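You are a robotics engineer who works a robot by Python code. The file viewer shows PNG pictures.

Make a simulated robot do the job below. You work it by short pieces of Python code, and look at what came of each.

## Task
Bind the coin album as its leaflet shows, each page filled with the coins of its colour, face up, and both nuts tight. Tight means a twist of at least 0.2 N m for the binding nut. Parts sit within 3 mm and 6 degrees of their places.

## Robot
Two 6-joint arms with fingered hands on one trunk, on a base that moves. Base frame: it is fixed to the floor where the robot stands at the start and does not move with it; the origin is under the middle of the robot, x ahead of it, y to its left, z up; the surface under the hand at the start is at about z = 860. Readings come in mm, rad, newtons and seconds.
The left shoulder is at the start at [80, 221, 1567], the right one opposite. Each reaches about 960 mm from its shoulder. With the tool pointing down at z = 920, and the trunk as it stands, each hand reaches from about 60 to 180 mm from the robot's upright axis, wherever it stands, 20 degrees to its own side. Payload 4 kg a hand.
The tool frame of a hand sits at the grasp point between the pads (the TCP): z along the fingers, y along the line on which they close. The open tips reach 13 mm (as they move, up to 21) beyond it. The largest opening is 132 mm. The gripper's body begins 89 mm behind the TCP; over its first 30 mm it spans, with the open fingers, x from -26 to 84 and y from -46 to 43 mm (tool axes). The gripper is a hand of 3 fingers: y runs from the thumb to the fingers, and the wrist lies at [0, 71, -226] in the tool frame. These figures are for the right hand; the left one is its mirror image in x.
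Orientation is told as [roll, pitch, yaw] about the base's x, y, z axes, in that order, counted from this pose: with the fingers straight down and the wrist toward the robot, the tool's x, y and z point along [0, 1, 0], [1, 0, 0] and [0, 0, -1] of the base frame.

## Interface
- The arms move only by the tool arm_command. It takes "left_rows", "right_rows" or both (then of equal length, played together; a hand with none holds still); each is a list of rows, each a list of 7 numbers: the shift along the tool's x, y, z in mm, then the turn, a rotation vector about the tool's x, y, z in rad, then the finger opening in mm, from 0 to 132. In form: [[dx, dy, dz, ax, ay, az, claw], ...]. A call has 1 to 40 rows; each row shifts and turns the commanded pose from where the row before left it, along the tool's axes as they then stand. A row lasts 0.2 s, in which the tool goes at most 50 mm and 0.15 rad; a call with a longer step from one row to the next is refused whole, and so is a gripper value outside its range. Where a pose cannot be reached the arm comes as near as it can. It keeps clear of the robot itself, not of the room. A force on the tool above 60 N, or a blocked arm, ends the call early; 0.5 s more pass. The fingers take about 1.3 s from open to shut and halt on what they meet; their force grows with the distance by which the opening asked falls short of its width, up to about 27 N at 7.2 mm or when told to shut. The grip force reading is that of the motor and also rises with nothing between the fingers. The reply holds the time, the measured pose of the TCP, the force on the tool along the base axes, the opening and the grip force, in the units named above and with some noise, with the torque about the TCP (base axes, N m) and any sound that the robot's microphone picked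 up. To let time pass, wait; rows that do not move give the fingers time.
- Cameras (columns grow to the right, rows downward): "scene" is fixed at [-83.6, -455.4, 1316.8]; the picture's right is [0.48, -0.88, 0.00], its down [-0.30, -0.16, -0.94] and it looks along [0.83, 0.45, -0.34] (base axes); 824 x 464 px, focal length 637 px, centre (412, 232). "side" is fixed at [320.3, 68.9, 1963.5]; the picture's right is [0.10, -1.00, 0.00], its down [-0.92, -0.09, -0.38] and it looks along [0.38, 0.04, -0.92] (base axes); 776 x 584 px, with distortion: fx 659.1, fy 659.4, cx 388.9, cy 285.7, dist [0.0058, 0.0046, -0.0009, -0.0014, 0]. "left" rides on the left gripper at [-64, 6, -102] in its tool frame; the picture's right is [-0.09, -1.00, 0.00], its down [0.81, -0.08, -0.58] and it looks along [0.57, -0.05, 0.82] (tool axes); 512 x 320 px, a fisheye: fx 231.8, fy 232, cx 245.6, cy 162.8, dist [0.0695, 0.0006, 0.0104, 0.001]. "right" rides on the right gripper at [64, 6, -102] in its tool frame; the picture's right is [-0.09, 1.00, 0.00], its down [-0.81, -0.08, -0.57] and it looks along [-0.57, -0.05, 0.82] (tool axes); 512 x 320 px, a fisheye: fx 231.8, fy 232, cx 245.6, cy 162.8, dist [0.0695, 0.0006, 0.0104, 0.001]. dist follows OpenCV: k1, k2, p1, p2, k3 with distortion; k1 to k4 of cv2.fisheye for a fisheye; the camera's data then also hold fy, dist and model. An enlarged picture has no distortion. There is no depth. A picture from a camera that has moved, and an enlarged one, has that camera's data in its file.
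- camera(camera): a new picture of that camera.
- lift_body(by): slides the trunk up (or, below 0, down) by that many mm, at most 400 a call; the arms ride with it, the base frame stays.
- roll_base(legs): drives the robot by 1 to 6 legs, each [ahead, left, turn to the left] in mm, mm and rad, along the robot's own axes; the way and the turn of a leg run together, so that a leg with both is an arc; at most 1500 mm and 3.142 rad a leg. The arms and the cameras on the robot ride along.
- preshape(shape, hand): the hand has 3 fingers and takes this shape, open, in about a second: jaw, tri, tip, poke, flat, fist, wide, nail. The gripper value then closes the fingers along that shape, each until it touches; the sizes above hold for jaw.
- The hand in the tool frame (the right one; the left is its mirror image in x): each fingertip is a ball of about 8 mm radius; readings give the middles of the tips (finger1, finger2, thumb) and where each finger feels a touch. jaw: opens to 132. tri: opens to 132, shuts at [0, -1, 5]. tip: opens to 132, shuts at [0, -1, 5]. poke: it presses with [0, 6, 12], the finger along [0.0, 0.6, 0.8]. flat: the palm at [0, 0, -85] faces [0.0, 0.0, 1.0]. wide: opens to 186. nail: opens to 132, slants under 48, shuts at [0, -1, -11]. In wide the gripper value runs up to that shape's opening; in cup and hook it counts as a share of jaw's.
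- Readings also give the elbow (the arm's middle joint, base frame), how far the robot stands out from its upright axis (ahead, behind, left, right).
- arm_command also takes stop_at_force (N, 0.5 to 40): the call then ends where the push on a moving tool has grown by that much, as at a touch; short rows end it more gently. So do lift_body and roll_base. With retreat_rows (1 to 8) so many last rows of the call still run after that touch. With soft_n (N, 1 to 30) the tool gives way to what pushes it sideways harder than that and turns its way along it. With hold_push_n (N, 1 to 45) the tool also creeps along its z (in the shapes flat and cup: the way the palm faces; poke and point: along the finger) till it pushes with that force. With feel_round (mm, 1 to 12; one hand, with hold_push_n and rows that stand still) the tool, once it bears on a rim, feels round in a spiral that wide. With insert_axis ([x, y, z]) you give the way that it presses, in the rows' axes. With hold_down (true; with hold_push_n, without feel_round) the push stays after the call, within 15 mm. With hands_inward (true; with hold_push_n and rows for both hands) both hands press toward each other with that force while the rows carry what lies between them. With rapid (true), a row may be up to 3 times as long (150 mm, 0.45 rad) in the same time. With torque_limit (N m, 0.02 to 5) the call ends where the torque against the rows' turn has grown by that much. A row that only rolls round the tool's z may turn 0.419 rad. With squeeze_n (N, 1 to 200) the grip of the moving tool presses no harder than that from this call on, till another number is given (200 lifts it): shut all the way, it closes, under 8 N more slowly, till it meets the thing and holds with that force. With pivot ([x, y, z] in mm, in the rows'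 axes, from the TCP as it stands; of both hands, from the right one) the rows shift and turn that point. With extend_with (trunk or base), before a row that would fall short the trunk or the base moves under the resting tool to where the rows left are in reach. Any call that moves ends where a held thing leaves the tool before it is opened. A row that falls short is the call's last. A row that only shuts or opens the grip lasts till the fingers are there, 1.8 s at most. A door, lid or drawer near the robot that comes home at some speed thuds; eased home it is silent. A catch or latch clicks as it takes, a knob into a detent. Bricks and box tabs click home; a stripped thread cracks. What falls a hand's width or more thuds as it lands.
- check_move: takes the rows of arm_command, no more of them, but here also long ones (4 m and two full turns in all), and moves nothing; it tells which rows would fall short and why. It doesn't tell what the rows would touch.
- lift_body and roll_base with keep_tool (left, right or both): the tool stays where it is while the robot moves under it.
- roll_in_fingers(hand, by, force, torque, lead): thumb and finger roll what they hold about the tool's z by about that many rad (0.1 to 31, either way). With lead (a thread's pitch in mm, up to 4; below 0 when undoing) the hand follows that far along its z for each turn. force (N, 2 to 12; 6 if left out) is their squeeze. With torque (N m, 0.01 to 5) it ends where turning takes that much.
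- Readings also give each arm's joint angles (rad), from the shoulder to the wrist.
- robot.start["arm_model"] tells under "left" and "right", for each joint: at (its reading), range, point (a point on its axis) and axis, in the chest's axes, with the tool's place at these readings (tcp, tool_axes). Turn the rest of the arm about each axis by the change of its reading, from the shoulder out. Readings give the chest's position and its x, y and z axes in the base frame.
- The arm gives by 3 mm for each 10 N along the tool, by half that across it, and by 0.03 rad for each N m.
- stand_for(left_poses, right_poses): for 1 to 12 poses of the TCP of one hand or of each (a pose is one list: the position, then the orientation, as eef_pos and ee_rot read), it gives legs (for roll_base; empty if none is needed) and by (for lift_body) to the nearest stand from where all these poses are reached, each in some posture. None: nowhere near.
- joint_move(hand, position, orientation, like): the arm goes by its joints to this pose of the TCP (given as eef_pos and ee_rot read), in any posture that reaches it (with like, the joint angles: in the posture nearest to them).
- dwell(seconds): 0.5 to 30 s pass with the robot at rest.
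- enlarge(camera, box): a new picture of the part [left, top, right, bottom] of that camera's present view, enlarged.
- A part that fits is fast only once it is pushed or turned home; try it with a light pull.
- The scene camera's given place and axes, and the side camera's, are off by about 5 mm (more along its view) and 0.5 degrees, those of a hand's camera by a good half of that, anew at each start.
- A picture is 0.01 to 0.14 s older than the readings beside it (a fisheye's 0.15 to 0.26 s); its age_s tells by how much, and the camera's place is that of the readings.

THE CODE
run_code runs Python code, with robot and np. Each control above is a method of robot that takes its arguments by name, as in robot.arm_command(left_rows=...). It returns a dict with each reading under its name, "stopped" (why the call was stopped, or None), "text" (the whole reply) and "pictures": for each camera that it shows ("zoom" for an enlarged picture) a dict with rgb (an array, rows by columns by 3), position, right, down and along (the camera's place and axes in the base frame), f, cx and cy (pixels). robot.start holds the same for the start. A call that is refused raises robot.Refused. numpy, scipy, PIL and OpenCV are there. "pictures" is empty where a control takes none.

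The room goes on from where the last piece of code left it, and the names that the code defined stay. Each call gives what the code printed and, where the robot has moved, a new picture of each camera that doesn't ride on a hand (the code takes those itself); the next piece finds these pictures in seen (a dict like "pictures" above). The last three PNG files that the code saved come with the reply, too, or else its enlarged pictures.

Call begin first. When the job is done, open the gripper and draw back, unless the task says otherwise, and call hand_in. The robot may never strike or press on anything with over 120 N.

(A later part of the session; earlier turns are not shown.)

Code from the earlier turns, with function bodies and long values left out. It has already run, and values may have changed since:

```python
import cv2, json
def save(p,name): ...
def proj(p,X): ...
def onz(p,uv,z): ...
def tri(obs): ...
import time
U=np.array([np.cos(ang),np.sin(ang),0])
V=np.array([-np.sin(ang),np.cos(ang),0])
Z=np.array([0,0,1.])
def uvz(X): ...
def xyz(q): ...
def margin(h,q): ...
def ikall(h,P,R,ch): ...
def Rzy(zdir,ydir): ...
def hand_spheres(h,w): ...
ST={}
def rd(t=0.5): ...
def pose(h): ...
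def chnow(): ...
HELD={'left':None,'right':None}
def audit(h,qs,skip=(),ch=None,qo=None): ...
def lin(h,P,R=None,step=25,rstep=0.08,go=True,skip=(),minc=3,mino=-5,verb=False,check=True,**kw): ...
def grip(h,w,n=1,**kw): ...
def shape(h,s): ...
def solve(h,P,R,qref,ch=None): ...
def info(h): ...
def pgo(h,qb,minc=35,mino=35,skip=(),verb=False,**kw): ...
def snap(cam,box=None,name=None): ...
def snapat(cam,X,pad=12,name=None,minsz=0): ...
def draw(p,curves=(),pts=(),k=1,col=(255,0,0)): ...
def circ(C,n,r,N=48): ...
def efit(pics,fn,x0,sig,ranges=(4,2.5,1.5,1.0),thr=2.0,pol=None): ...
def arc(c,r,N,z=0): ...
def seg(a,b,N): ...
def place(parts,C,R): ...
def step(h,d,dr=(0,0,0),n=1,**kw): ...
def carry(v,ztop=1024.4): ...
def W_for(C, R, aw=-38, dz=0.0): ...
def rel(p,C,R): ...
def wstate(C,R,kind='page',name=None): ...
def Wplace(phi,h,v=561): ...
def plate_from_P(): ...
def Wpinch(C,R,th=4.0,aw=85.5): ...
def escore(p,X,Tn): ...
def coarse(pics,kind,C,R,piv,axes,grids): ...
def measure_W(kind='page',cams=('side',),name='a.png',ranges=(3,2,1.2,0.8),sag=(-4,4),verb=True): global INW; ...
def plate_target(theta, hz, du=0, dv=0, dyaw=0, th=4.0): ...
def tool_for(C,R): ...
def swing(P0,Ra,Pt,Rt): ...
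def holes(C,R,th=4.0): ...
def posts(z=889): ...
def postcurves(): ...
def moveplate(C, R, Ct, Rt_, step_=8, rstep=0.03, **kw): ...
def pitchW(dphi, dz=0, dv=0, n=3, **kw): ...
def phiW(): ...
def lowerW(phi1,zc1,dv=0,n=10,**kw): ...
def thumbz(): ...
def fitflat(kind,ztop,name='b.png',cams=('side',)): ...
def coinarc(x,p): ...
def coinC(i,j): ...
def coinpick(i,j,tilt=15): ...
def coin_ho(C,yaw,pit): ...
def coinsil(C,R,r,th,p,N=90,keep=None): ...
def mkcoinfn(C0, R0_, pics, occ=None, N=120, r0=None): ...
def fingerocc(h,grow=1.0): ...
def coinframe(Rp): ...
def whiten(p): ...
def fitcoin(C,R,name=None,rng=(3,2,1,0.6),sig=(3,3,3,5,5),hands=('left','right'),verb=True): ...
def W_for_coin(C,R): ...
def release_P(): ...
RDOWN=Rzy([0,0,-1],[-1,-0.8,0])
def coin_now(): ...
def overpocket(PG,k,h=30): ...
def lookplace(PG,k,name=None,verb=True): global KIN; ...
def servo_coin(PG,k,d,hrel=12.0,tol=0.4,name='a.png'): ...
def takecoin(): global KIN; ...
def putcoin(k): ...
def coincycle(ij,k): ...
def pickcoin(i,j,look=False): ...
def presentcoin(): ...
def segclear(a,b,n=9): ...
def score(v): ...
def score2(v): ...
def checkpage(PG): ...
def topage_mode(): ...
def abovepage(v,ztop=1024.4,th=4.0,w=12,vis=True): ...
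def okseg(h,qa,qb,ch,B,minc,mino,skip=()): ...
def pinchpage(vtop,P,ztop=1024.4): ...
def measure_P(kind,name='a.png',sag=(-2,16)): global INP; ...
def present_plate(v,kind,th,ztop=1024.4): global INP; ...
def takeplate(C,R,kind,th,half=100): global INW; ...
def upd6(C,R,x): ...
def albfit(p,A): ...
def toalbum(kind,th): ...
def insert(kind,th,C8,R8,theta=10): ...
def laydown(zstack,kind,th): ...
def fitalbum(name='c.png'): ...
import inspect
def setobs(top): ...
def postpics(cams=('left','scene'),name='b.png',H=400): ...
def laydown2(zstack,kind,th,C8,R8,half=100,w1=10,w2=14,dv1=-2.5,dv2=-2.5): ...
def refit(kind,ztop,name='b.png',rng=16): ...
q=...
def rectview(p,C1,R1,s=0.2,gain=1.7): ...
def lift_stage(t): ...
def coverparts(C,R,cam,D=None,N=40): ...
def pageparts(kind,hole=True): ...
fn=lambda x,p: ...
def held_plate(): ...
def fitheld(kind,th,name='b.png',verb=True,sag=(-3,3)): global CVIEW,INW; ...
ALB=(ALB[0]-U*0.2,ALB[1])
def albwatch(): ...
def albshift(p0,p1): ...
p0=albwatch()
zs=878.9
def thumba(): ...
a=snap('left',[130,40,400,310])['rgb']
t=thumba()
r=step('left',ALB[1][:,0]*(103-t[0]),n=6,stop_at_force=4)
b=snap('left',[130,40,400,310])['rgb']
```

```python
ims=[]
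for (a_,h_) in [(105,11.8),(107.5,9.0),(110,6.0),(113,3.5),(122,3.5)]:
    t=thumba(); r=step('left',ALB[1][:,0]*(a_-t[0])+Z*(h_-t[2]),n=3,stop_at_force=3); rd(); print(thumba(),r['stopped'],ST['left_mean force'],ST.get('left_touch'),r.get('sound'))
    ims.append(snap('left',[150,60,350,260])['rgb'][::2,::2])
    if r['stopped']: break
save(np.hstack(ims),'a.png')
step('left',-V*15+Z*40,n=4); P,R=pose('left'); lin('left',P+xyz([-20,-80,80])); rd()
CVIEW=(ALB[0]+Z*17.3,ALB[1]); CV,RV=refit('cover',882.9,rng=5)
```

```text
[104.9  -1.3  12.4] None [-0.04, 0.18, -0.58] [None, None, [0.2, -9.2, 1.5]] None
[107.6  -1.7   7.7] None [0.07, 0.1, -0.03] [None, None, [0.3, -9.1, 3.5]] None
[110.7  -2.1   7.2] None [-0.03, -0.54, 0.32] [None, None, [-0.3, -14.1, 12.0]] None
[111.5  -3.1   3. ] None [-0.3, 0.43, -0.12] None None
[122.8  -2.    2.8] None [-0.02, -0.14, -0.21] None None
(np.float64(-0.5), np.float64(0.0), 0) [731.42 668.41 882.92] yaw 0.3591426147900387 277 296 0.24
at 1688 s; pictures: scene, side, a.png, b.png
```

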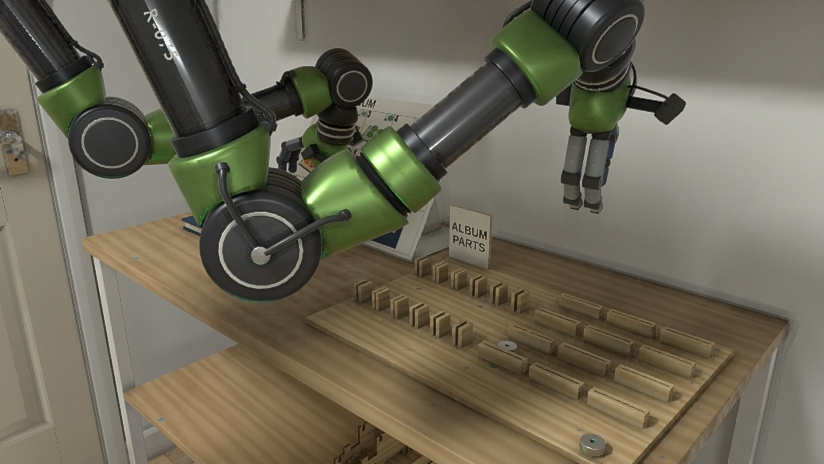

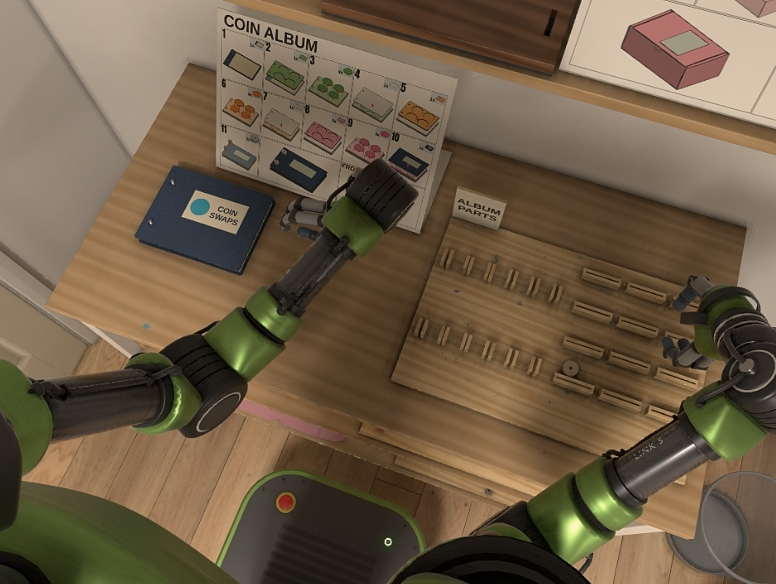

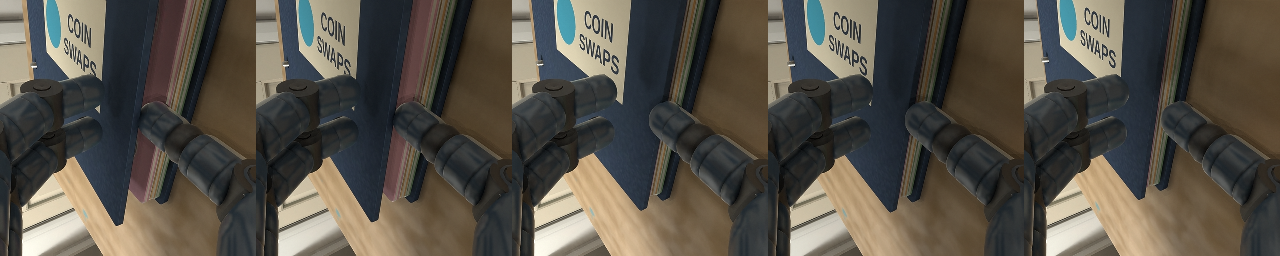

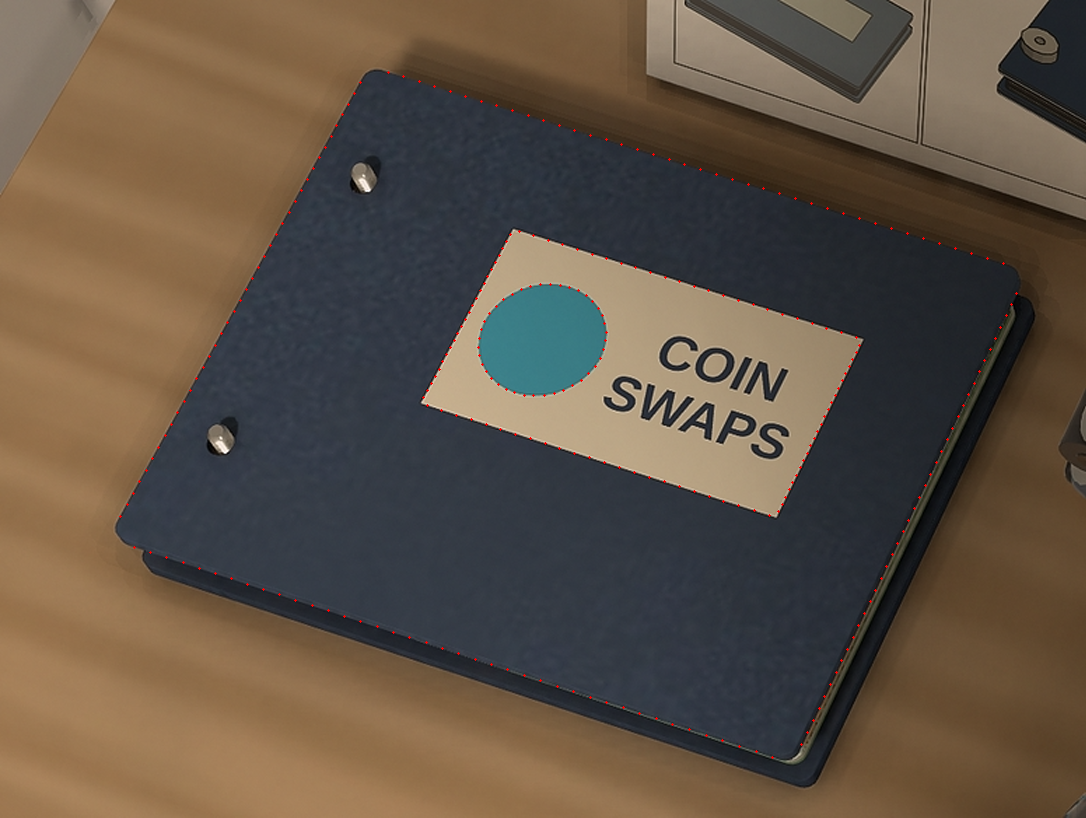

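```python
ALB=(np.r_[(CV-V*0.7)[:2],865.6],RV); setobs(882.9); print(uvz(posts()))
ims=[]
for s in ('tri','tip','nail'):
    shape('right',s); rd(); print(s,'open',ST['right_width'],ST['right_fingertips'])
    for w in (40,25):
        grip('right',w,squeeze_n=200); rd(); print('  ',w,ST['right_width'],ST['right_fingertips'])
    P,R=pose('right')
    a=snap('right',[110,30,390,310])['rgb']; b=snapat('scene',np.array([P+xyz([s1*50,s2*50,z_]) for s1 in (-1,1) for s2 in (-1,1) for z_ in (-25,100)]),1)['rgb']
    ims.append(np.vstack([a,cv2.resize(b[:,180:644],(512,512))]))
save(np.hstack(ims),'a.png')
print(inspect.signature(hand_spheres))
```

```text
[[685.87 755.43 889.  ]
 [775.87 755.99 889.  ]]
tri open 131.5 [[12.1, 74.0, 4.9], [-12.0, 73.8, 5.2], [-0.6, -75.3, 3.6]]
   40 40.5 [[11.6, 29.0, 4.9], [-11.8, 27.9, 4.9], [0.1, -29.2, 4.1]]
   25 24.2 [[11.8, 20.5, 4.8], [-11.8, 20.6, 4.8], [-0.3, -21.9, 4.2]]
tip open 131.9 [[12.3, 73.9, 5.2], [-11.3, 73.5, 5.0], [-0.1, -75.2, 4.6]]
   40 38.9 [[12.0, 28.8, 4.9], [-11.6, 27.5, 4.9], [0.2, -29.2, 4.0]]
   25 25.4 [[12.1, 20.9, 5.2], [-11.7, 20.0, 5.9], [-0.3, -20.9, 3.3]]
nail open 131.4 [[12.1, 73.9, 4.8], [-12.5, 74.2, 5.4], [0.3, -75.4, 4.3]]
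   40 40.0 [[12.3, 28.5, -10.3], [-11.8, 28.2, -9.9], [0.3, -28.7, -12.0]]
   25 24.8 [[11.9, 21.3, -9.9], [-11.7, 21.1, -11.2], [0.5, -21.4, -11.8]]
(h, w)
at 1706 s; pictures: scene, side, a.png
```

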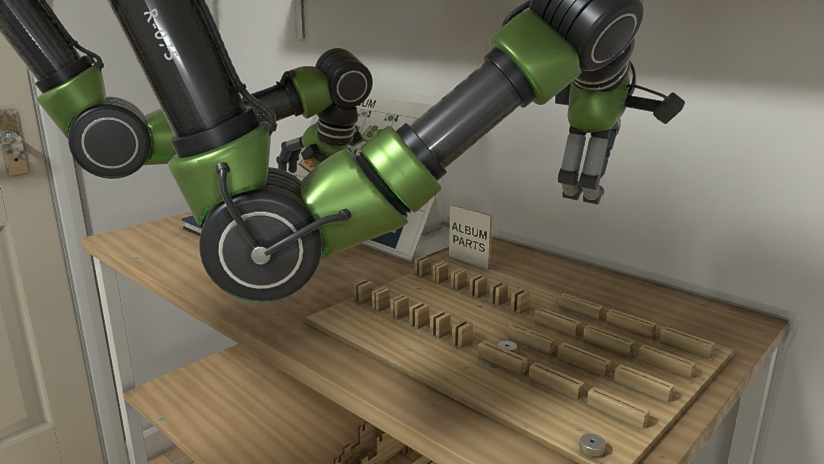

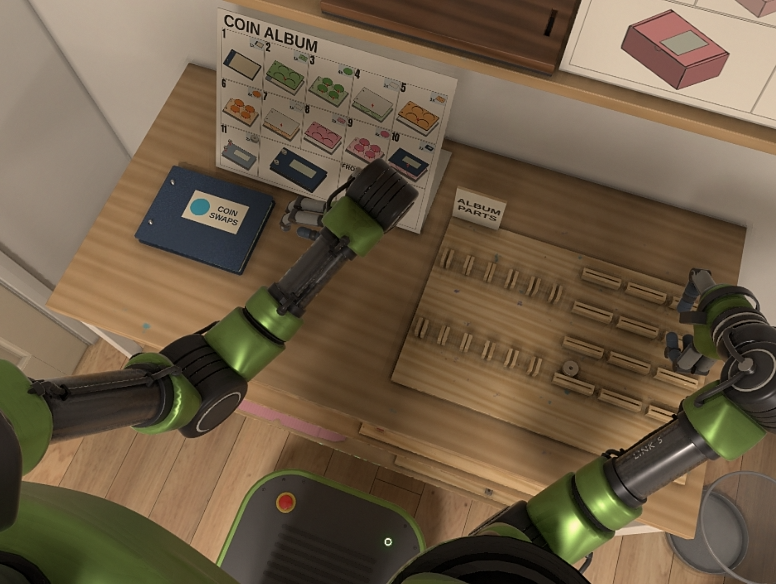

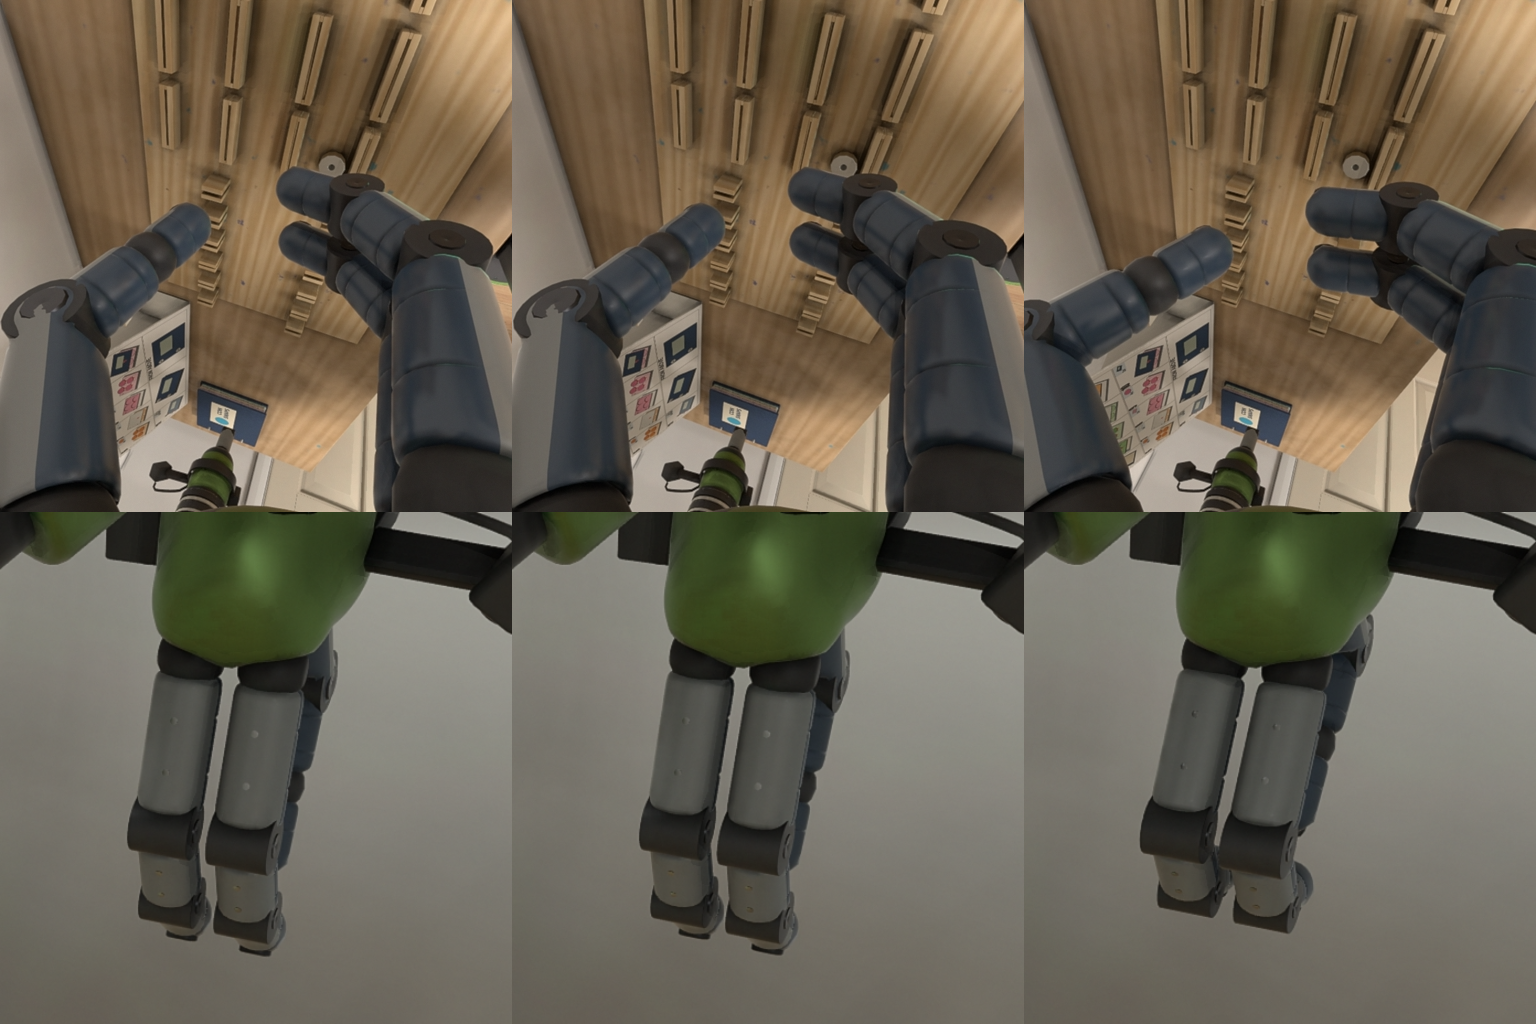

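```python
NUT=[xyz([572,-223,869]),xyz([680,-45,869])]
ims=[]; NP=[]
for N in NUT:
    row=[]; pp=[]
    for cam in ('scene','side','right'):
        try:
            p=snapat(cam,np.vstack([circ(N,Z,20),circ(N+Z*12,Z,20)]),1)
        except Exception as e:
            print(cam,e); row.append(np.zeros((399,400,3),np.uint8)); continue
        pp.append(p); im=draw(p,[circ(N,Z,12.5),circ(N+Z*10,Z,12.5)],k=400/p['rgb'].shape[0])[:399]; w=im.shape[1]; row.append(im[:,w//2-200:w//2+200])
    ims.append(np.hstack(row)); NP.append(pp)
save(np.vstack(ims),'a.png')
```

```text
at 1706 s; pictures: a.png
```

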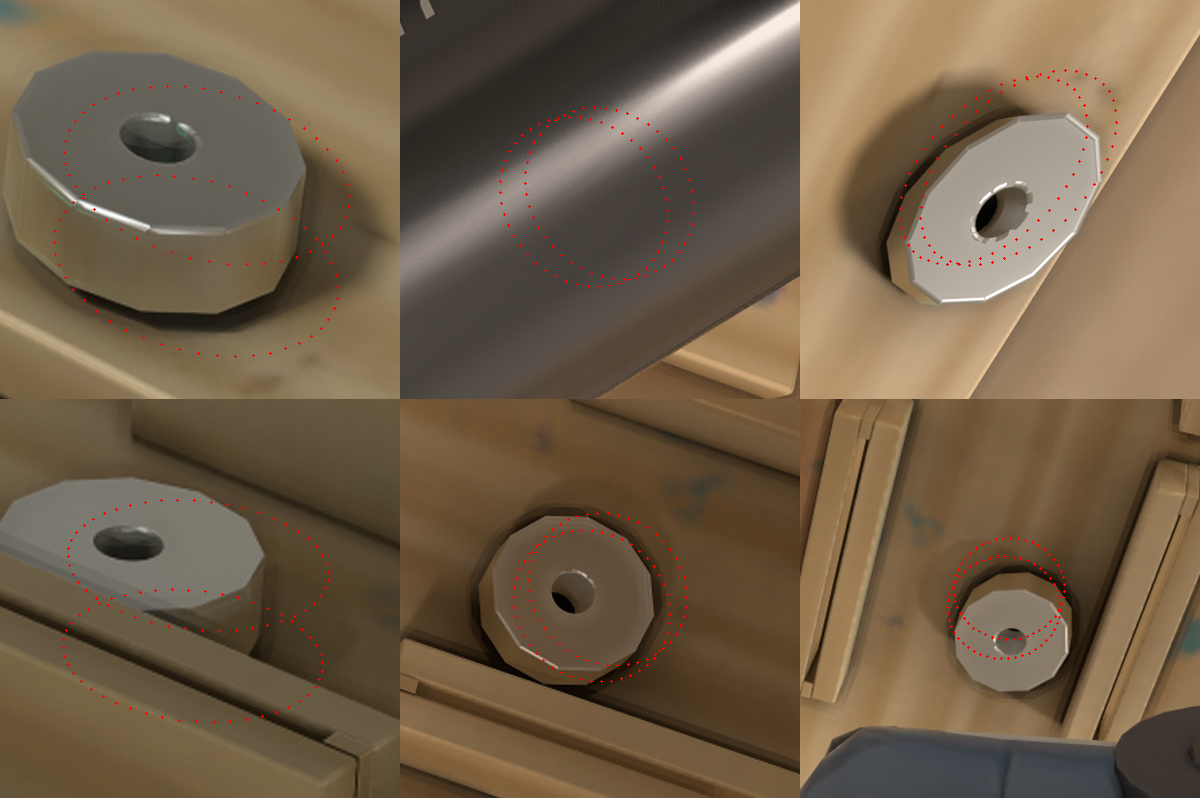

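```python
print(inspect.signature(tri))
def tile2px(p,xy):
    k=400/p['rgb'].shape[0]; w=int(round(p['rgb'].shape[1]*k)); return np.array([(xy[0]+w//2-200)/k,xy[1]/k])
def tri2(pairs):
    A=np.zeros((3,3)); b=np.zeros(3); rs=[]
    for p,uv in pairs:
        o=np.array(p['position']); d=onz(p,uv,0)-o; d/=np.linalg.norm(d); M=np.eye(3)-np.outer(d,d); A+=M; b+=M@o; rs.append((o,M))
    X=np.linalg.solve(A,b); return X,[np.linalg.norm(M@(X-o)).round(2) for o,M in rs]
XA,e=tri2([(NP[0][0],tile2px(NP[0][0],(160,137))),(NP[0][2],tile2px(NP[0][2],(203,212)))]); print(uvz(XA),e)
XB,e=tri2([(NP[1][0],tile2px(NP[1][0],(128,144))),(NP[1][1],tile2px(NP[1][1],(173,193))),(NP[1][2],tile2px(NP[1][2],(211,242)))]); print(uvz(XB),e)
def nutparts(r,phi,z=0,N=5,m=0.15):
    vs=[np.array([r*np.cos(phi+k*np.pi/6),r*np.sin(phi+k*np.pi/6),z]) for k in range(13)]
    return [seg(vs[k]+(vs[k+1]-vs[k])*m,vs[k+1]-(vs[k+1]-vs[k])*m,N) for k in range(12)]
RT=np.array([U,V,Z]).T
p=NP[0][0]
best=max((escore(p,*place(nutparts(r,ph),XA,RT)),r,ph) for r in np.arange(12,14,0.2) for ph in np.arange(0,np.pi/6,0.03)); print(best)
def fn(x,p):
    ps_=nutparts(best[1]+x[2],best[2]+x[3]/13); lo=nutparts(best[1]+x[2],best[2]+x[3]/13,z=-9-x[4]); o=uvz(np.array(p['position'])-XA)
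    nn=[np.array([np.cos(best[2]+(k+.5)*np.pi/6),np.sin(best[2]+(k+.5)*np.pi/6)]) for k in range(12)]
    return place(ps_+[l for l,n in zip(lo,nn) if n@o[:2]>0.3*np.linalg.norm(o[:2])],XA+xyz([x[0],x[1],0]),RT)
x,inf=efit([p],fn,np.zeros(5),[1]*5,ranges=(1.2,0.7,0.4)); print(x,inf['inl'],inf['n'],inf['med'],'r',best[1]+x[2],'h',9+x[4],'phi',np.degrees(best[2]+x[3]/13))
save(draw(p,[fn(x,p)[0]],k=1.2),'a.png')
```

```text
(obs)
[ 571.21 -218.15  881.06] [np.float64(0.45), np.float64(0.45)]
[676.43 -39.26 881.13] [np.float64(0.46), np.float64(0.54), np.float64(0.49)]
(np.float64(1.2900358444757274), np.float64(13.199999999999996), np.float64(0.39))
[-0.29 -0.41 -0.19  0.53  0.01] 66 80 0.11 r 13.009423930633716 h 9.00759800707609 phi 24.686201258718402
at 1706 s; pictures: a.png
```

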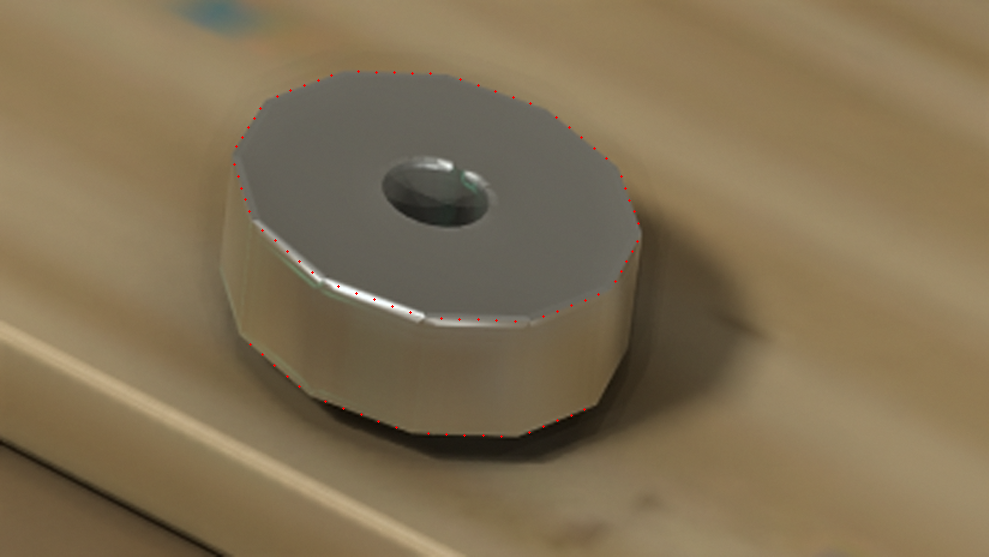

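```python
NA=XA+xyz([-0.29,-0.41,0]); NB=XB.copy()
def Rdown(yaw,tiltdir=None,tilt=0):
    # fingers down; y (thumb -> fingers) at angle yaw (deg) from +U toward +V
    a=np.radians(yaw); return Rzy([0,0,-1],[np.cos(a),np.sin(a),0])
def reach(h,P,R,ch=None):
    qs=ikall(h,P,R,ch or chnow()); out=[]
    for q in qs:
        q=np.array(q[0] if isinstance(q,tuple) else q)
        if (q[4]>0)==(h=='right') and q[2]>0 and margin(h,q).min()>-0.01: out.append(q)
    return out
print(ikall('right',NA,Rdown(180),chnow())[:2])
print(robot.start['arm_model']['left'].keys() if isinstance(robot.start['arm_model']['left'],dict) else robot.start['arm_model']['left'])
print([j['range'] for j in robot.start['arm_model']['left']['joints']] if 'joints' in robot.start['arm_model']['left'] else '')
print(uvz(RDOWN.T))
```

```text
[array([ 0.87,  0.01,  1.68,  0.55, -1.25,  2.21]), array([ 0.87,  0.01,  1.68, -2.6 ,  1.25, -0.93])]
dict_keys(['at', 'range', 'point', 'axis', 'slides', 'tcp', 'tool_axes'])

[[ 0.62 -0.78  0.  ]
 [-0.78 -0.62  0.  ]
 [ 0.    0.   -1.  ]]
at 1706 s; pictures: none, as the robot has not moved
```

```python
print(robot.start['arm_model']['left']['range']); print(robot.start['arm_model']['right']['range'])
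def yawscan(h,P,ch=None,yaws=range(-180,180,30),skip=('table','tray','album','posts','coins','blocks')):
    out=[]
    for y in yaws:
        qs=reach(h,P,Rdown(y),ch)
        if qs:
            q=max(qs,key=lambda q:margin(h,q).min()); a=audit(h,[q],skip=skip,ch=ch); out.append((y,round(margin(h,q).min(),2),round(float(q[5]),1),int(a['room'][0]),int(a['body'])))
    return out
t0=time.time()
print('R nutA',yawscan('right',NA)); print('R nutB',yawscan('right',NB))
for uv_ in [(640,300),(700,300),(640,360)]:
    print(uv_,'R',yawscan('right',xyz([*uv_,877]))); print(uv_,'L',yawscan('left',xyz([*uv_,877])))
for X in posts(898): print('L post',yawscan('left',X))
print(time.time()-t0)
```

```text
[[-1.8675, 1.8675], [-1.15192, 2.16421], [0.0, 0.0], [0.03491, 2.56563], [-2.86234, 2.86234], [-2.00713, 2.00713], [-3.00197, 3.00197]]
[[-1.8675, 1.8675], [-1.15192, 2.16421], [0.0, 0.0], [0.03491, 2.56563], [-2.86234, 2.86234], [-2.00713, 2.00713], [-3.00197, 3.00197]]
R nutA [(-180, np.float64(0.27), -0.9, 234, 101), (-150, np.float64(0.41), -1.4, 239, 133), (-120, np.float64(0.14), -1.8, 226, 162), (30, np.float64(0.1), 1.9, 214, 149), (60, np.float64(0.4), 1.5, 212, 128), (90, np.float64(0.3), 1.0, 218, 99)]
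R nutB [(-150, np.float64(0.29), -1.0, 61, 95), (-120, np.float64(0.41), -1.4, 46, 124), (-90, np.float64(0.12), -1.9, 41, 140), (60, np.float64(0.13), 1.8, 40, 121), (90, np.float64(0.41), 1.4, 41, 106), (120, np.float64(0.28), 1.0, 40, 86)]
(640, 300) R [(-180, np.float64(0.14), 0.7, 43, 52), (-120, np.float64(0.15), -0.7, 12, 60), (-90, np.float64(0.37), -1.2, 12, 70), (-60, np.float64(0.28), -1.6, 12, 88), (-30, np.float64(0.01), -2.1, 21, 93), (90, np.float64(0.01), 2.1, 12, 78), (120, np.float64(0.28), 1.6, 17, 58), (150, np.float64(0.37), 1.2, 31, 49)]
(640, 300) L [(-180, np.float64(0.55), -2.5, 42, 53), (-150, np.float64(0.6), -1.9, 23, 50), (-120, np.float64(0.28), -1.5, 13, 58), (-90, np.float64(0.01), -1.1, 14, 78), (30, np.float64(0.0), 1.1, 34, 94), (60, np.float64(0.28), 1.5, 19, 88), (90, np.float64(0.59), 1.9, 14, 70), (120, np.float64(0.56), 2.4, 19, 61)]
(700, 300) R [(-180, np.float64(0.1), 0.6, 40, 66), (-120, np.float64(0.18), -0.8, 12, 82), (-90, np.float64(0.39), -1.3, 12, 96), (-60, np.float64(0.3), -1.7, 12, 101), (-30, np.float64(0.06), -2.2, 21, 110), (90, np.float64(0.11), 2.1, 12, 90), (120, np.float64(0.37), 1.6, 17, 83), (150, np.float64(0.36), 1.2, 31, 73)]
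(700, 300) L [(-180, np.float64(0.48), -2.5, 40, 66), (-150, np.float64(0.68), -2.0, 22, 73), (-120, np.float64(0.37), -1.5, 13, 83), (-90, np.float64(0.11), -1.1, 14, 90), (30, np.float64(0.05), 1.0, 32, 110), (60, np.float64(0.3), 1.4, 19, 102), (90, np.float64(0.6), 1.9, 14, 97), (120, np.float64(0.63), 2.4, 19, 82)]
(640, 360) R [(-180, np.float64(0.21), 0.8, 69, 46), (-120, np.float64(0.07), -0.6, 70, 57), (-90, np.float64(0.34), -1.1, 70, 70), (-60, np.float64(0.37), -1.6, 70, 88), (-30, np.float64(0.1), -2.0, 80, 90), (90, np.float64(0.01), 2.2, 70, 76), (120, np.float64(0.26), 1.7, 76, 68), (150, np.float64(0.39), 1.3, 79, 50)]
(640, 360) L [(-180, np.float64(0.4), -2.6, 101, 61), (-150, np.float64(0.66), -2.0, 82, 56), (-120, np.float64(0.34), -1.6, 71, 58), (-90, np.float64(0.04), -1.2, 72, 71), (60, np.float64(0.18), 1.4, 77, 89), (90, np.float64(0.5), 1.8, 72, 72), (120, np.float64(0.7), 2.3, 77, 63), (150, np.float64(0.05), 3.0, 92, 63)]
L post [(-180, np.float64(0.5), 2.5, 119, 134), (-120, np.float64(0.55), -2.4, 146, 129), (-90, np.float64(0.57), -1.9, 134, 137), (-60, np.float64(0.27), -1.5, 120, 150), (-30, np.float64(0.01), -1.1, 115, 168), (90, np.float64(0.03), 1.1, 117, 185), (120, np.float64(0.3), 1.5, 129, 168), (150, np.float64(0.6), 2.0, 118, 151)]
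L post [(-180, np.float64(0.43), 2.6, 53, 164), (-150, np.float64(-0.0), -3.0, 67, 155), (-120, np.float64(0.67), -2.3, 60, 157), (-90, np.float64(0.63), -1.8, 49, 170), (-60, np.float64(0.37), -1.3, 43, 195), (-30, np.float64(0.21), -0.9, 44, 233), (90, np.float64(0.25), 1.0, 53, 237), (120, np.float64(0.46), 1.5, 48, 207), (150, np.float64(0.74), 2.0, 44, 181)]
0.8507533073425293
at 1706 s; pictures: none, as the robot has not moved
```

```python
def nutfit(p,N,phi=None,occ=None,rng=4,R=None,sigz=0.01,name=None,low=True):
    # top face of a nut (centre N, level unless R) in picture p
    R=RT if R is None else R
    if occ is not None:
        def mask(X):
            d=X-p['position']; L=np.linalg.norm(d,axis=1); d=d/L[:,None]; m=np.zeros(len(X),bool)
            for s in occ:
                w=s[:3]-p['position']; m|=(np.linalg.norm(w-(d@w)[:,None]*d,axis=1)<s[3])&(d@w<L+3)
            return m
        p['mask']=mask
    def parts(ph): return nutparts(13.0,ph,N=7)+[arc((0,0),3.3,24)]
    phs=np.arange(0,np.pi/6,0.065) if phi is None else [phi]
    best=(-1e9,)
    for ph in phs:
        X,T=place(parts(ph),N,R)
        if occ is not None: k=~mask(X); X,T=X[k],T[k]
        for a in np.arange(-rng,rng+.1,0.5):
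            for b in np.arange(-rng,rng+.1,0.5):
                s=escore(p,X+R[:,0]*a+R[:,1]*b,T)
                if s>best[0]: best=(s,ph,a,b)
    N0=N+R[:,0]*best[2]+R[:,1]*best[3]
    fn=lambda x,p: place(parts(best[1]+x[3]/13),N0+R@x[:3],R)
    x,inf=efit([p],fn,np.zeros(4),[1,1,sigz,1],ranges=(0.9,0.6,0.4),thr=1.0)
    if name: save(draw(p,[fn(x,p)[0]],k=1.3),name)
    return N0+R@x[:3],(best[1]+x[3]/13)%(np.pi/6),inf
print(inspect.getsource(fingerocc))
shape('right','tip'); grip('right',38,squeeze_n=200)
RN=Rdown(75); NOFF=np.array([0,1.45,0])
q=solve('right',NA+Z*75-RN@NOFF,RN,[0.8,0,1.7,-2.5,1.3,1.3]); pgo('right',q,minc=20,verb=True)
lin('right',NA+Z*28-RN@NOFF,RN); rd()
p=snapat('right',circ(NA,Z,26),1); N,ph,inf=nutfit(p,NA,occ=fingerocc('right'),name='a.png'); print(uvz(N),np.degrees(ph),inf['inl'],inf['n'],inf['med']); info('right')
```

```text
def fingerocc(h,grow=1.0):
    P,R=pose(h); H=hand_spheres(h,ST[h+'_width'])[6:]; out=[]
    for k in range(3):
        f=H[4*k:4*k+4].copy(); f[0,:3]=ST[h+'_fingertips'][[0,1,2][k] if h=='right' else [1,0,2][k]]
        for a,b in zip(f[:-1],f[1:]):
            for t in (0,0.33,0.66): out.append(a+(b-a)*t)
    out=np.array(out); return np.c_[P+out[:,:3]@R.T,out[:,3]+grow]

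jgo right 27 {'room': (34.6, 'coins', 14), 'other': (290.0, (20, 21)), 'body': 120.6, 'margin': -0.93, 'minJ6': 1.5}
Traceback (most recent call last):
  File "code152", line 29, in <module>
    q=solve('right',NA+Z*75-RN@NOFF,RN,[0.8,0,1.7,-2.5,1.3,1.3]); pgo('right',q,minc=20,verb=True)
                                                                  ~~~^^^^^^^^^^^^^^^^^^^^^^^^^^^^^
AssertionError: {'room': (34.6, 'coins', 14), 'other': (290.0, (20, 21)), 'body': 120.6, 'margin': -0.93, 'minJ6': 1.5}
at 1709 s; pictures: scene, side
```

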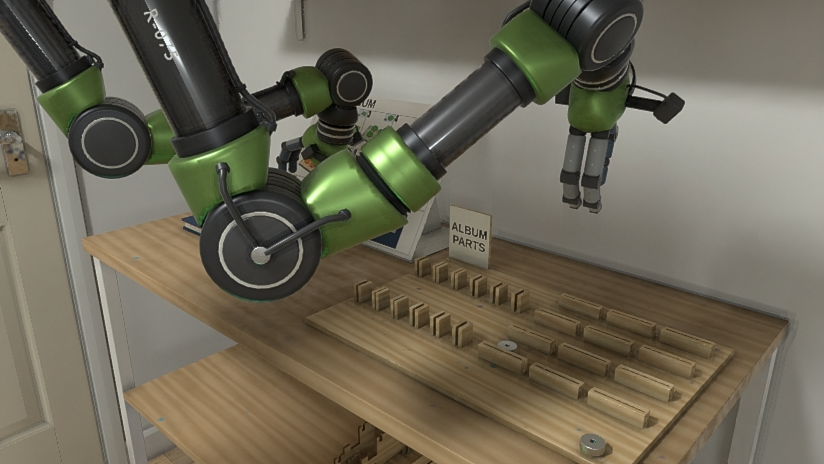

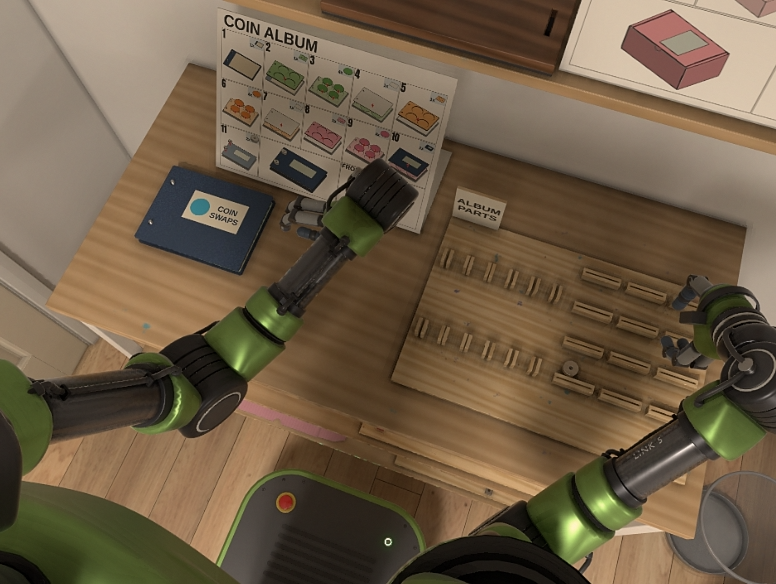

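```python
for y in (-150,-105,-90,-82,-75):
    for zc in (1477,1540):
        ch=(np.r_[chnow()[0][:2],zc],chnow()[1]); print(y,zc,[np.round(q,2).tolist() for q in reach('right',NB,Rdown(y),ch)],[np.round(q,2).tolist() for q in reach('right',NB+Z*70,Rdown(y),ch)])
RN=Rdown(-150)
q=solve('right',NA+Z*75-RN@NOFF,RN,[0.8,0,1.7,-2.5,1.3,-1.3]); print(q); pgo('right',q,minc=20,verb=True)
lin('right',NA+Z*28-RN@NOFF,RN); rd()
p=snapat('right',circ(NA,Z,26),1); N,ph,inf=nutfit(p,NA,occ=fingerocc('right'),name='a.png'); print(uvz(N),np.degrees(ph),inf['inl'],inf['n'],inf['med']); info('right')
```

```text
-150 1477 [[0.39, 0.03, 1.66, -2.58, 1.27, -0.97]] [[0.39, 0.05, 1.84, -2.6, 1.44, -0.87]]
-150 1540 [[0.39, 0.04, 1.46, -2.54, 1.12, -1.09]] [[0.39, 0.03, 1.68, -2.58, 1.29, -0.96]]
-105 1477 [[0.42, 0.17, 1.49, -2.44, 1.75, -1.64]] [[0.42, 0.19, 1.67, -2.41, 1.9, -1.51]]
-105 1540 [[0.42, 0.19, 1.27, -2.46, 1.6, -1.76]] [[0.42, 0.17, 1.51, -2.44, 1.76, -1.63]]
-90 1477 [[0.41, 0.22, 1.42, -2.48, 1.89, -1.85]] []
-90 1540 [[0.41, 0.25, 1.2, -2.5, 1.74, -1.97]] [[0.41, 0.22, 1.44, -2.47, 1.91, -1.84]]
-82 1477 [[0.4, 0.25, 1.39, -2.51, 1.96, -1.97]] []
-82 1540 [[0.4, 0.28, 1.16, -2.54, 1.8, -2.09]] [[0.4, 0.25, 1.41, -2.5, 1.98, -1.95]]
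-75 1477 [] []
-75 1540 [[0.39, 0.3, 1.13, -2.58, 1.86, -2.19]] []
[ 0.9   0.12  1.77 -2.44  1.73 -1.26]
jgo right 9 {'room': (31.9, 'coins', 14), 'other': (305.4, (18, 19)), 'body': 140.9, 'margin': 0.28, 'minJ6': 1.52}
[ 572.18 -218.    881.06] 24.556937746669657 78 108 0.53
right uvz [ 572.37 -217.15  908.9 ] z [ 0. -0. -1.] y [-0.87 -0.5   0.  ] q [ 0.91  0.1   1.67 -2.45  1.63 -1.35] w 37.4 gf 0.0 F [-0.06, 0.03, 0.3] []
at 1713 s; pictures: scene, side, a.png
```

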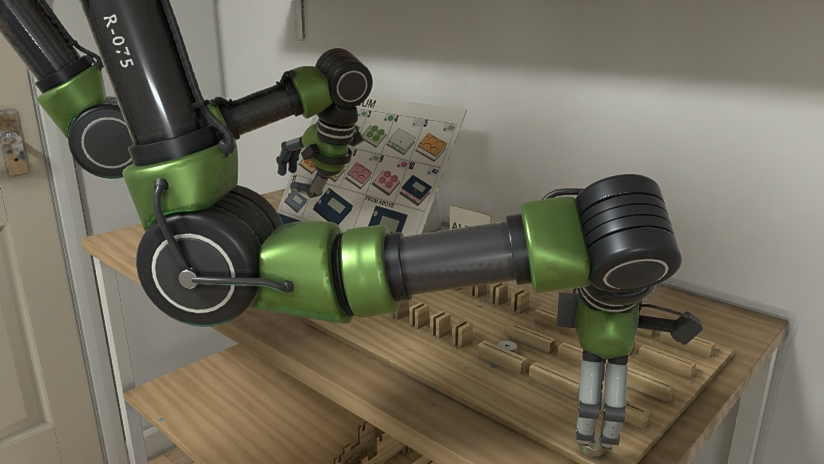

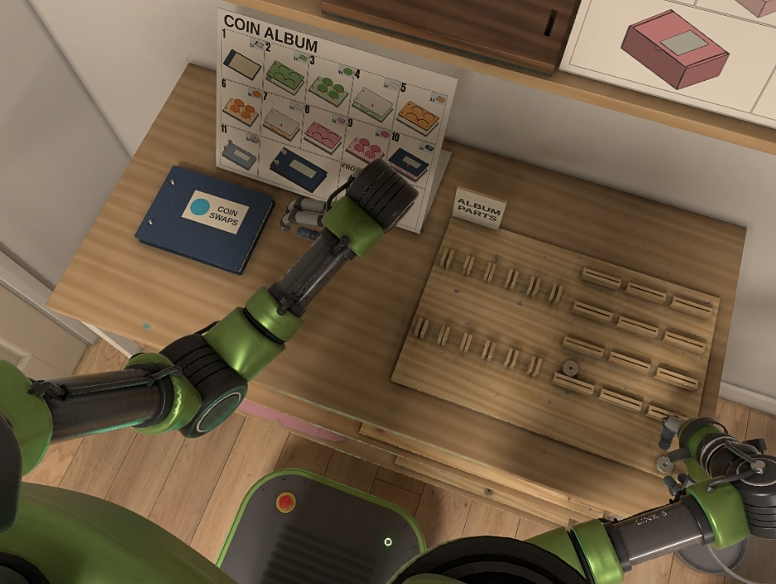

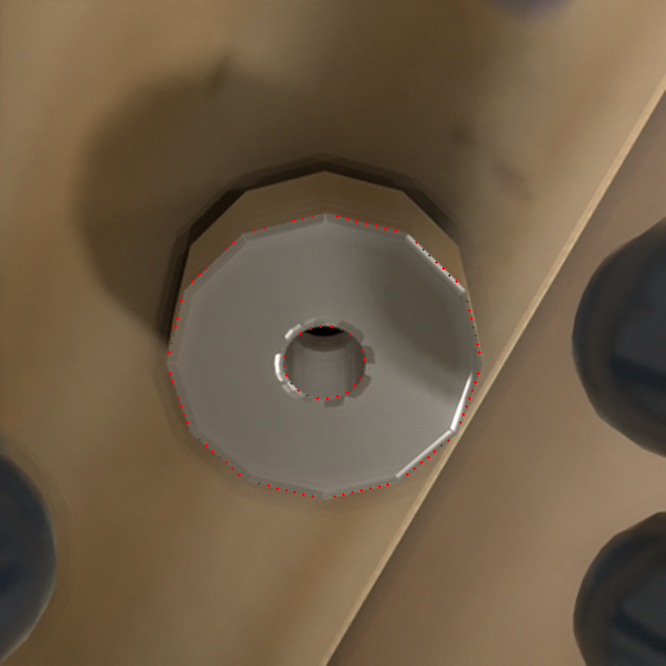

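```python
NA=N.copy()
grip('right',32); P,R=pose('right'); T=NA-R@NOFF; T[2]=869+21
r=step('right',T-P,n=4,stop_at_force=2); rd(); info('right')
r=step('right',-Z*9,n=12,stop_at_force=2); print(r['stopped']); rd(); info('right'); print(ST['right_mean force'],ST['right_fingertips'])
P,R=pose('right')
a=snap('right',[160,60,340,240])['rgb']; b=snapat('scene',np.array([NA+xyz([s1*30,s2*30,z_]) for s1 in (-1,1) for s2 in (-1,1) for z_ in (-5,30)]),0)['rgb']
save(np.hstack([a[:464],b]),'a.png')
```

```text
right uvz 1168048.171738536 z -888.9546344134329 y -385.86003491195106 q [ 0.91  0.1   1.61 -2.45  1.59 -1.38] w 32.1 gf 0.0 F [0.31, -0.35, -0.43] []
STOPPED: stopped in row 12 (right hand): the force on the tool changed by as much as was asked; the commanded pose now lies on the row's line, as far along as the tool got
stopped in row 12 (right hand): the force on the tool changed by as much as was asked; the commanded pose now lies on the row's line, as far along as the tool got
right uvz 1162403.9225296583 z -889.3463864551941 y -386.3953766135323 q [ 0.91  0.1   1.59 -2.45  1.57 -1.39] w 31.2 gf 0.0 F [-0.44, 0.25, 0.16] [('right_touch', [None, None, [-1.1, -26.4, 14.8]])]
[-0.44, 0.25, 0.16] [[11.4, 24.6, 5.4], [-12.1, 24.1, 4.5], [0.1, -25.2, 3.7]]
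at 1719 s; pictures: scene, side, a.png
```

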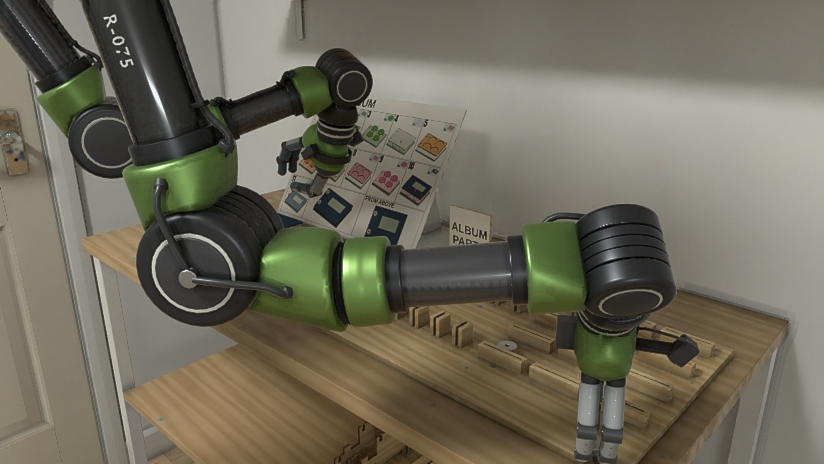

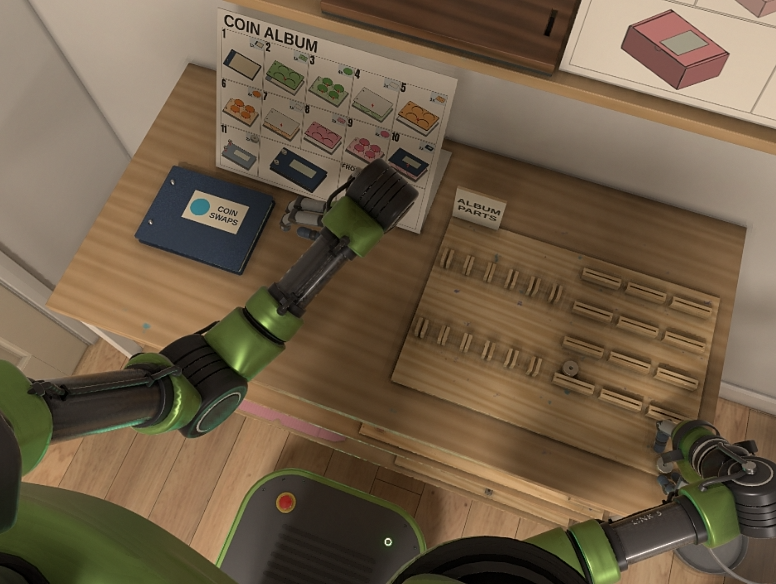

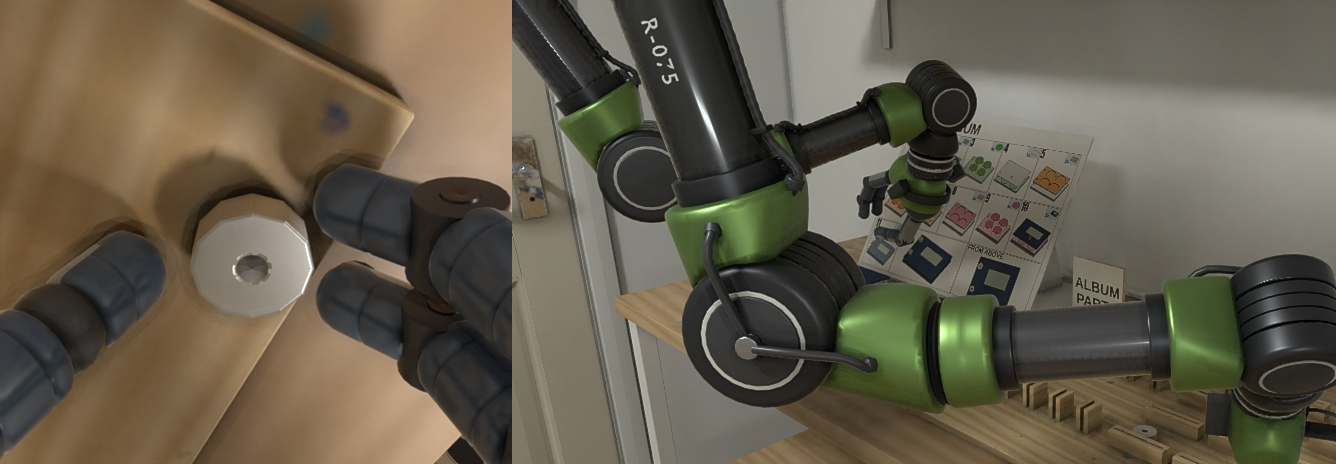

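```python
T=np.array([U,V,Z])
if not np.allclose(uvz(U),[1,0,0],atol=1e-6): T=T.T
print(uvz(U),uvz(V),xyz([1,0,0])-U,xyz([0,1,0])-V); info('right')
P,R=pose('right'); print('tcp over tray',P[2]-869, 'nut top in tool',R.T@(NA-P))
grip('right',0,n=3,squeeze_n=5); rd(); info('right'); print(ST['right_fingertips'])
a=snap('right',[160,60,340,240])['rgb']; save(a,'a.png')
```

```text
[1. 0. 0.] [0. 1. 0.] [0. 0. 0.] [0. 0. 0.]
right uvz [ 573.65 -216.1   883.7 ] z [-0. -0. -1.] y [-0.87 -0.5   0.  ] q [ 0.91  0.1   1.59 -2.45  1.57 -1.39] w 31.2 gf 0.0 F [-0.44, 0.25, 0.16] [('right_touch', [None, None, [-1.1, -26.4, 14.8]])]
tcp over tray 14.700000000000045 nut top in tool [0.9  2.21 2.64]
right uvz [ 573.46 -215.74  883.5 ] z [ 0. -0. -1.] y [-0.87 -0.5   0.  ] q [ 0.91  0.1   1.59 -2.45  1.57 -1.39] w 18.0 gf 4.7 F [-0.31, -0.1, 1.07] [('right_touch', [[8.3, 12.5, 4.8], [-7.2, 12.8, 7.0], [-1.0, -11.8, 3.4]])]
[[11.7, 17.5, 5.3], [-11.9, 16.1, 6.5], [-0.4, -16.6, 4.5]]
at 1721 s; pictures: scene, side, a.png
```

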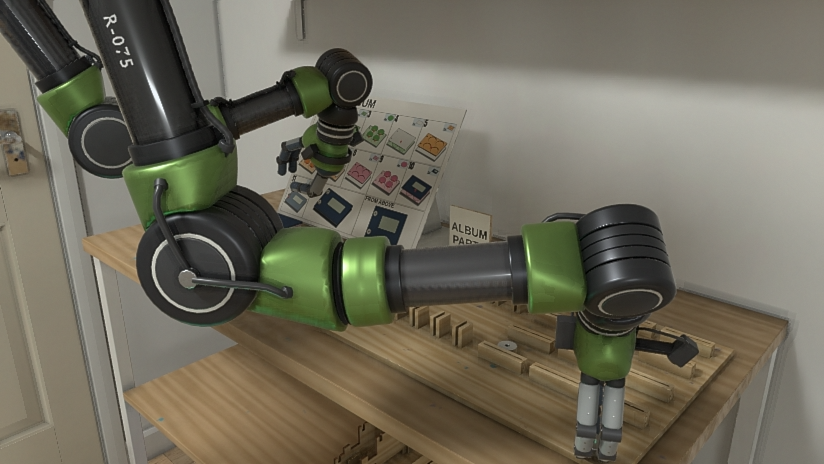

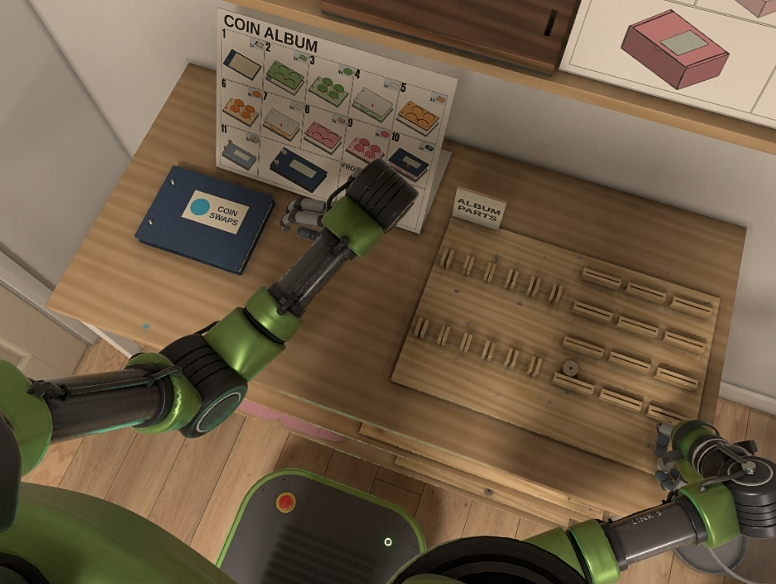

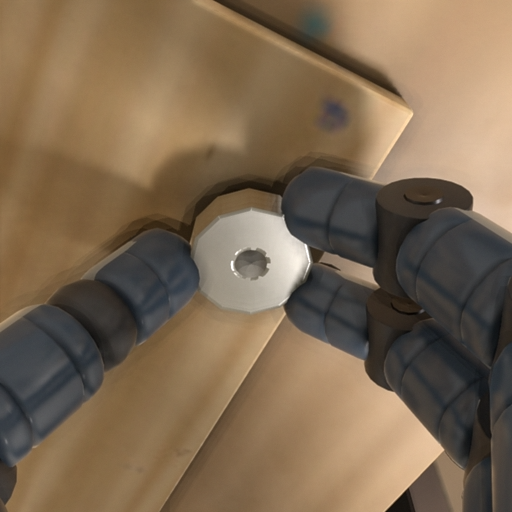

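```python
def nutinhand(h,c0=(0,1.5,2.6),name=None,rng=2.5):
    P,R=pose(h); N0=P+R@np.array(c0); Rn=np.array([R[:,0],-R[:,1],-R[:,2]]).T
    p=snapat(h,circ(N0,R[:,2],24),1); N,ph,inf=nutfit(p,N0,occ=fingerocc(h,0.5),R=Rn,rng=rng,sigz=1.5,name=name)
    c=p['R'].T@(N-p['P']); print('  nut top in tool',c,'phi',np.degrees(ph).round(1),inf['inl'],inf['n'],inf['med']); return c,ph
step('right',Z*10,n=3); rd(); info('right'); c,ph=nutinhand('right',name='a.png')
grip('right',0,n=2,squeeze_n=8); rd(); info('right'); c,ph=nutinhand('right',c,name='b.png')
P,R=pose('right'); save(snapat('scene',np.array([P+xyz([s1*25,s2*25,z_]) for s1 in (-1,1) for s2 in (-1,1) for z_ in (-22,10)]),0)['rgb'],'c.png')
```

```text
right uvz [ 575.09 -217.29  893.4 ] z [-0. -0. -1.] y [-0.87 -0.5   0.  ] q [ 0.91  0.1   1.62 -2.45  1.59 -1.38] w 17.7 gf 4.7 F [0.36, 0.03, 0.06] [('right_touch', [[8.1, 12.1, 4.5], [-6.8, 13.2, 4.9], [-1.1, -10.5, 4.3]])]
  nut top in tool [-0.03  2.52  5.09] phi 27.0 43 108 0.51
right uvz [ 575.09 -217.29  893.3 ] z [-0. -0. -1.] y [-0.86 -0.5   0.  ] q [ 0.91  0.1   1.62 -2.45  1.59 -1.38] w 16.9 gf 5.1 F [-0.05, -0.28, -0.33] [('right_touch', [[7.7, 12.5, 4.9], [-7.0, 10.3, 4.2], [-1.1, -11.3, 4.4]])]
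  nut top in tool [-0.98  2.85  5.55] phi 26.9 42 108 0.35
at 1724 s; pictures: scene, side, a.png, b.png, c.png
```

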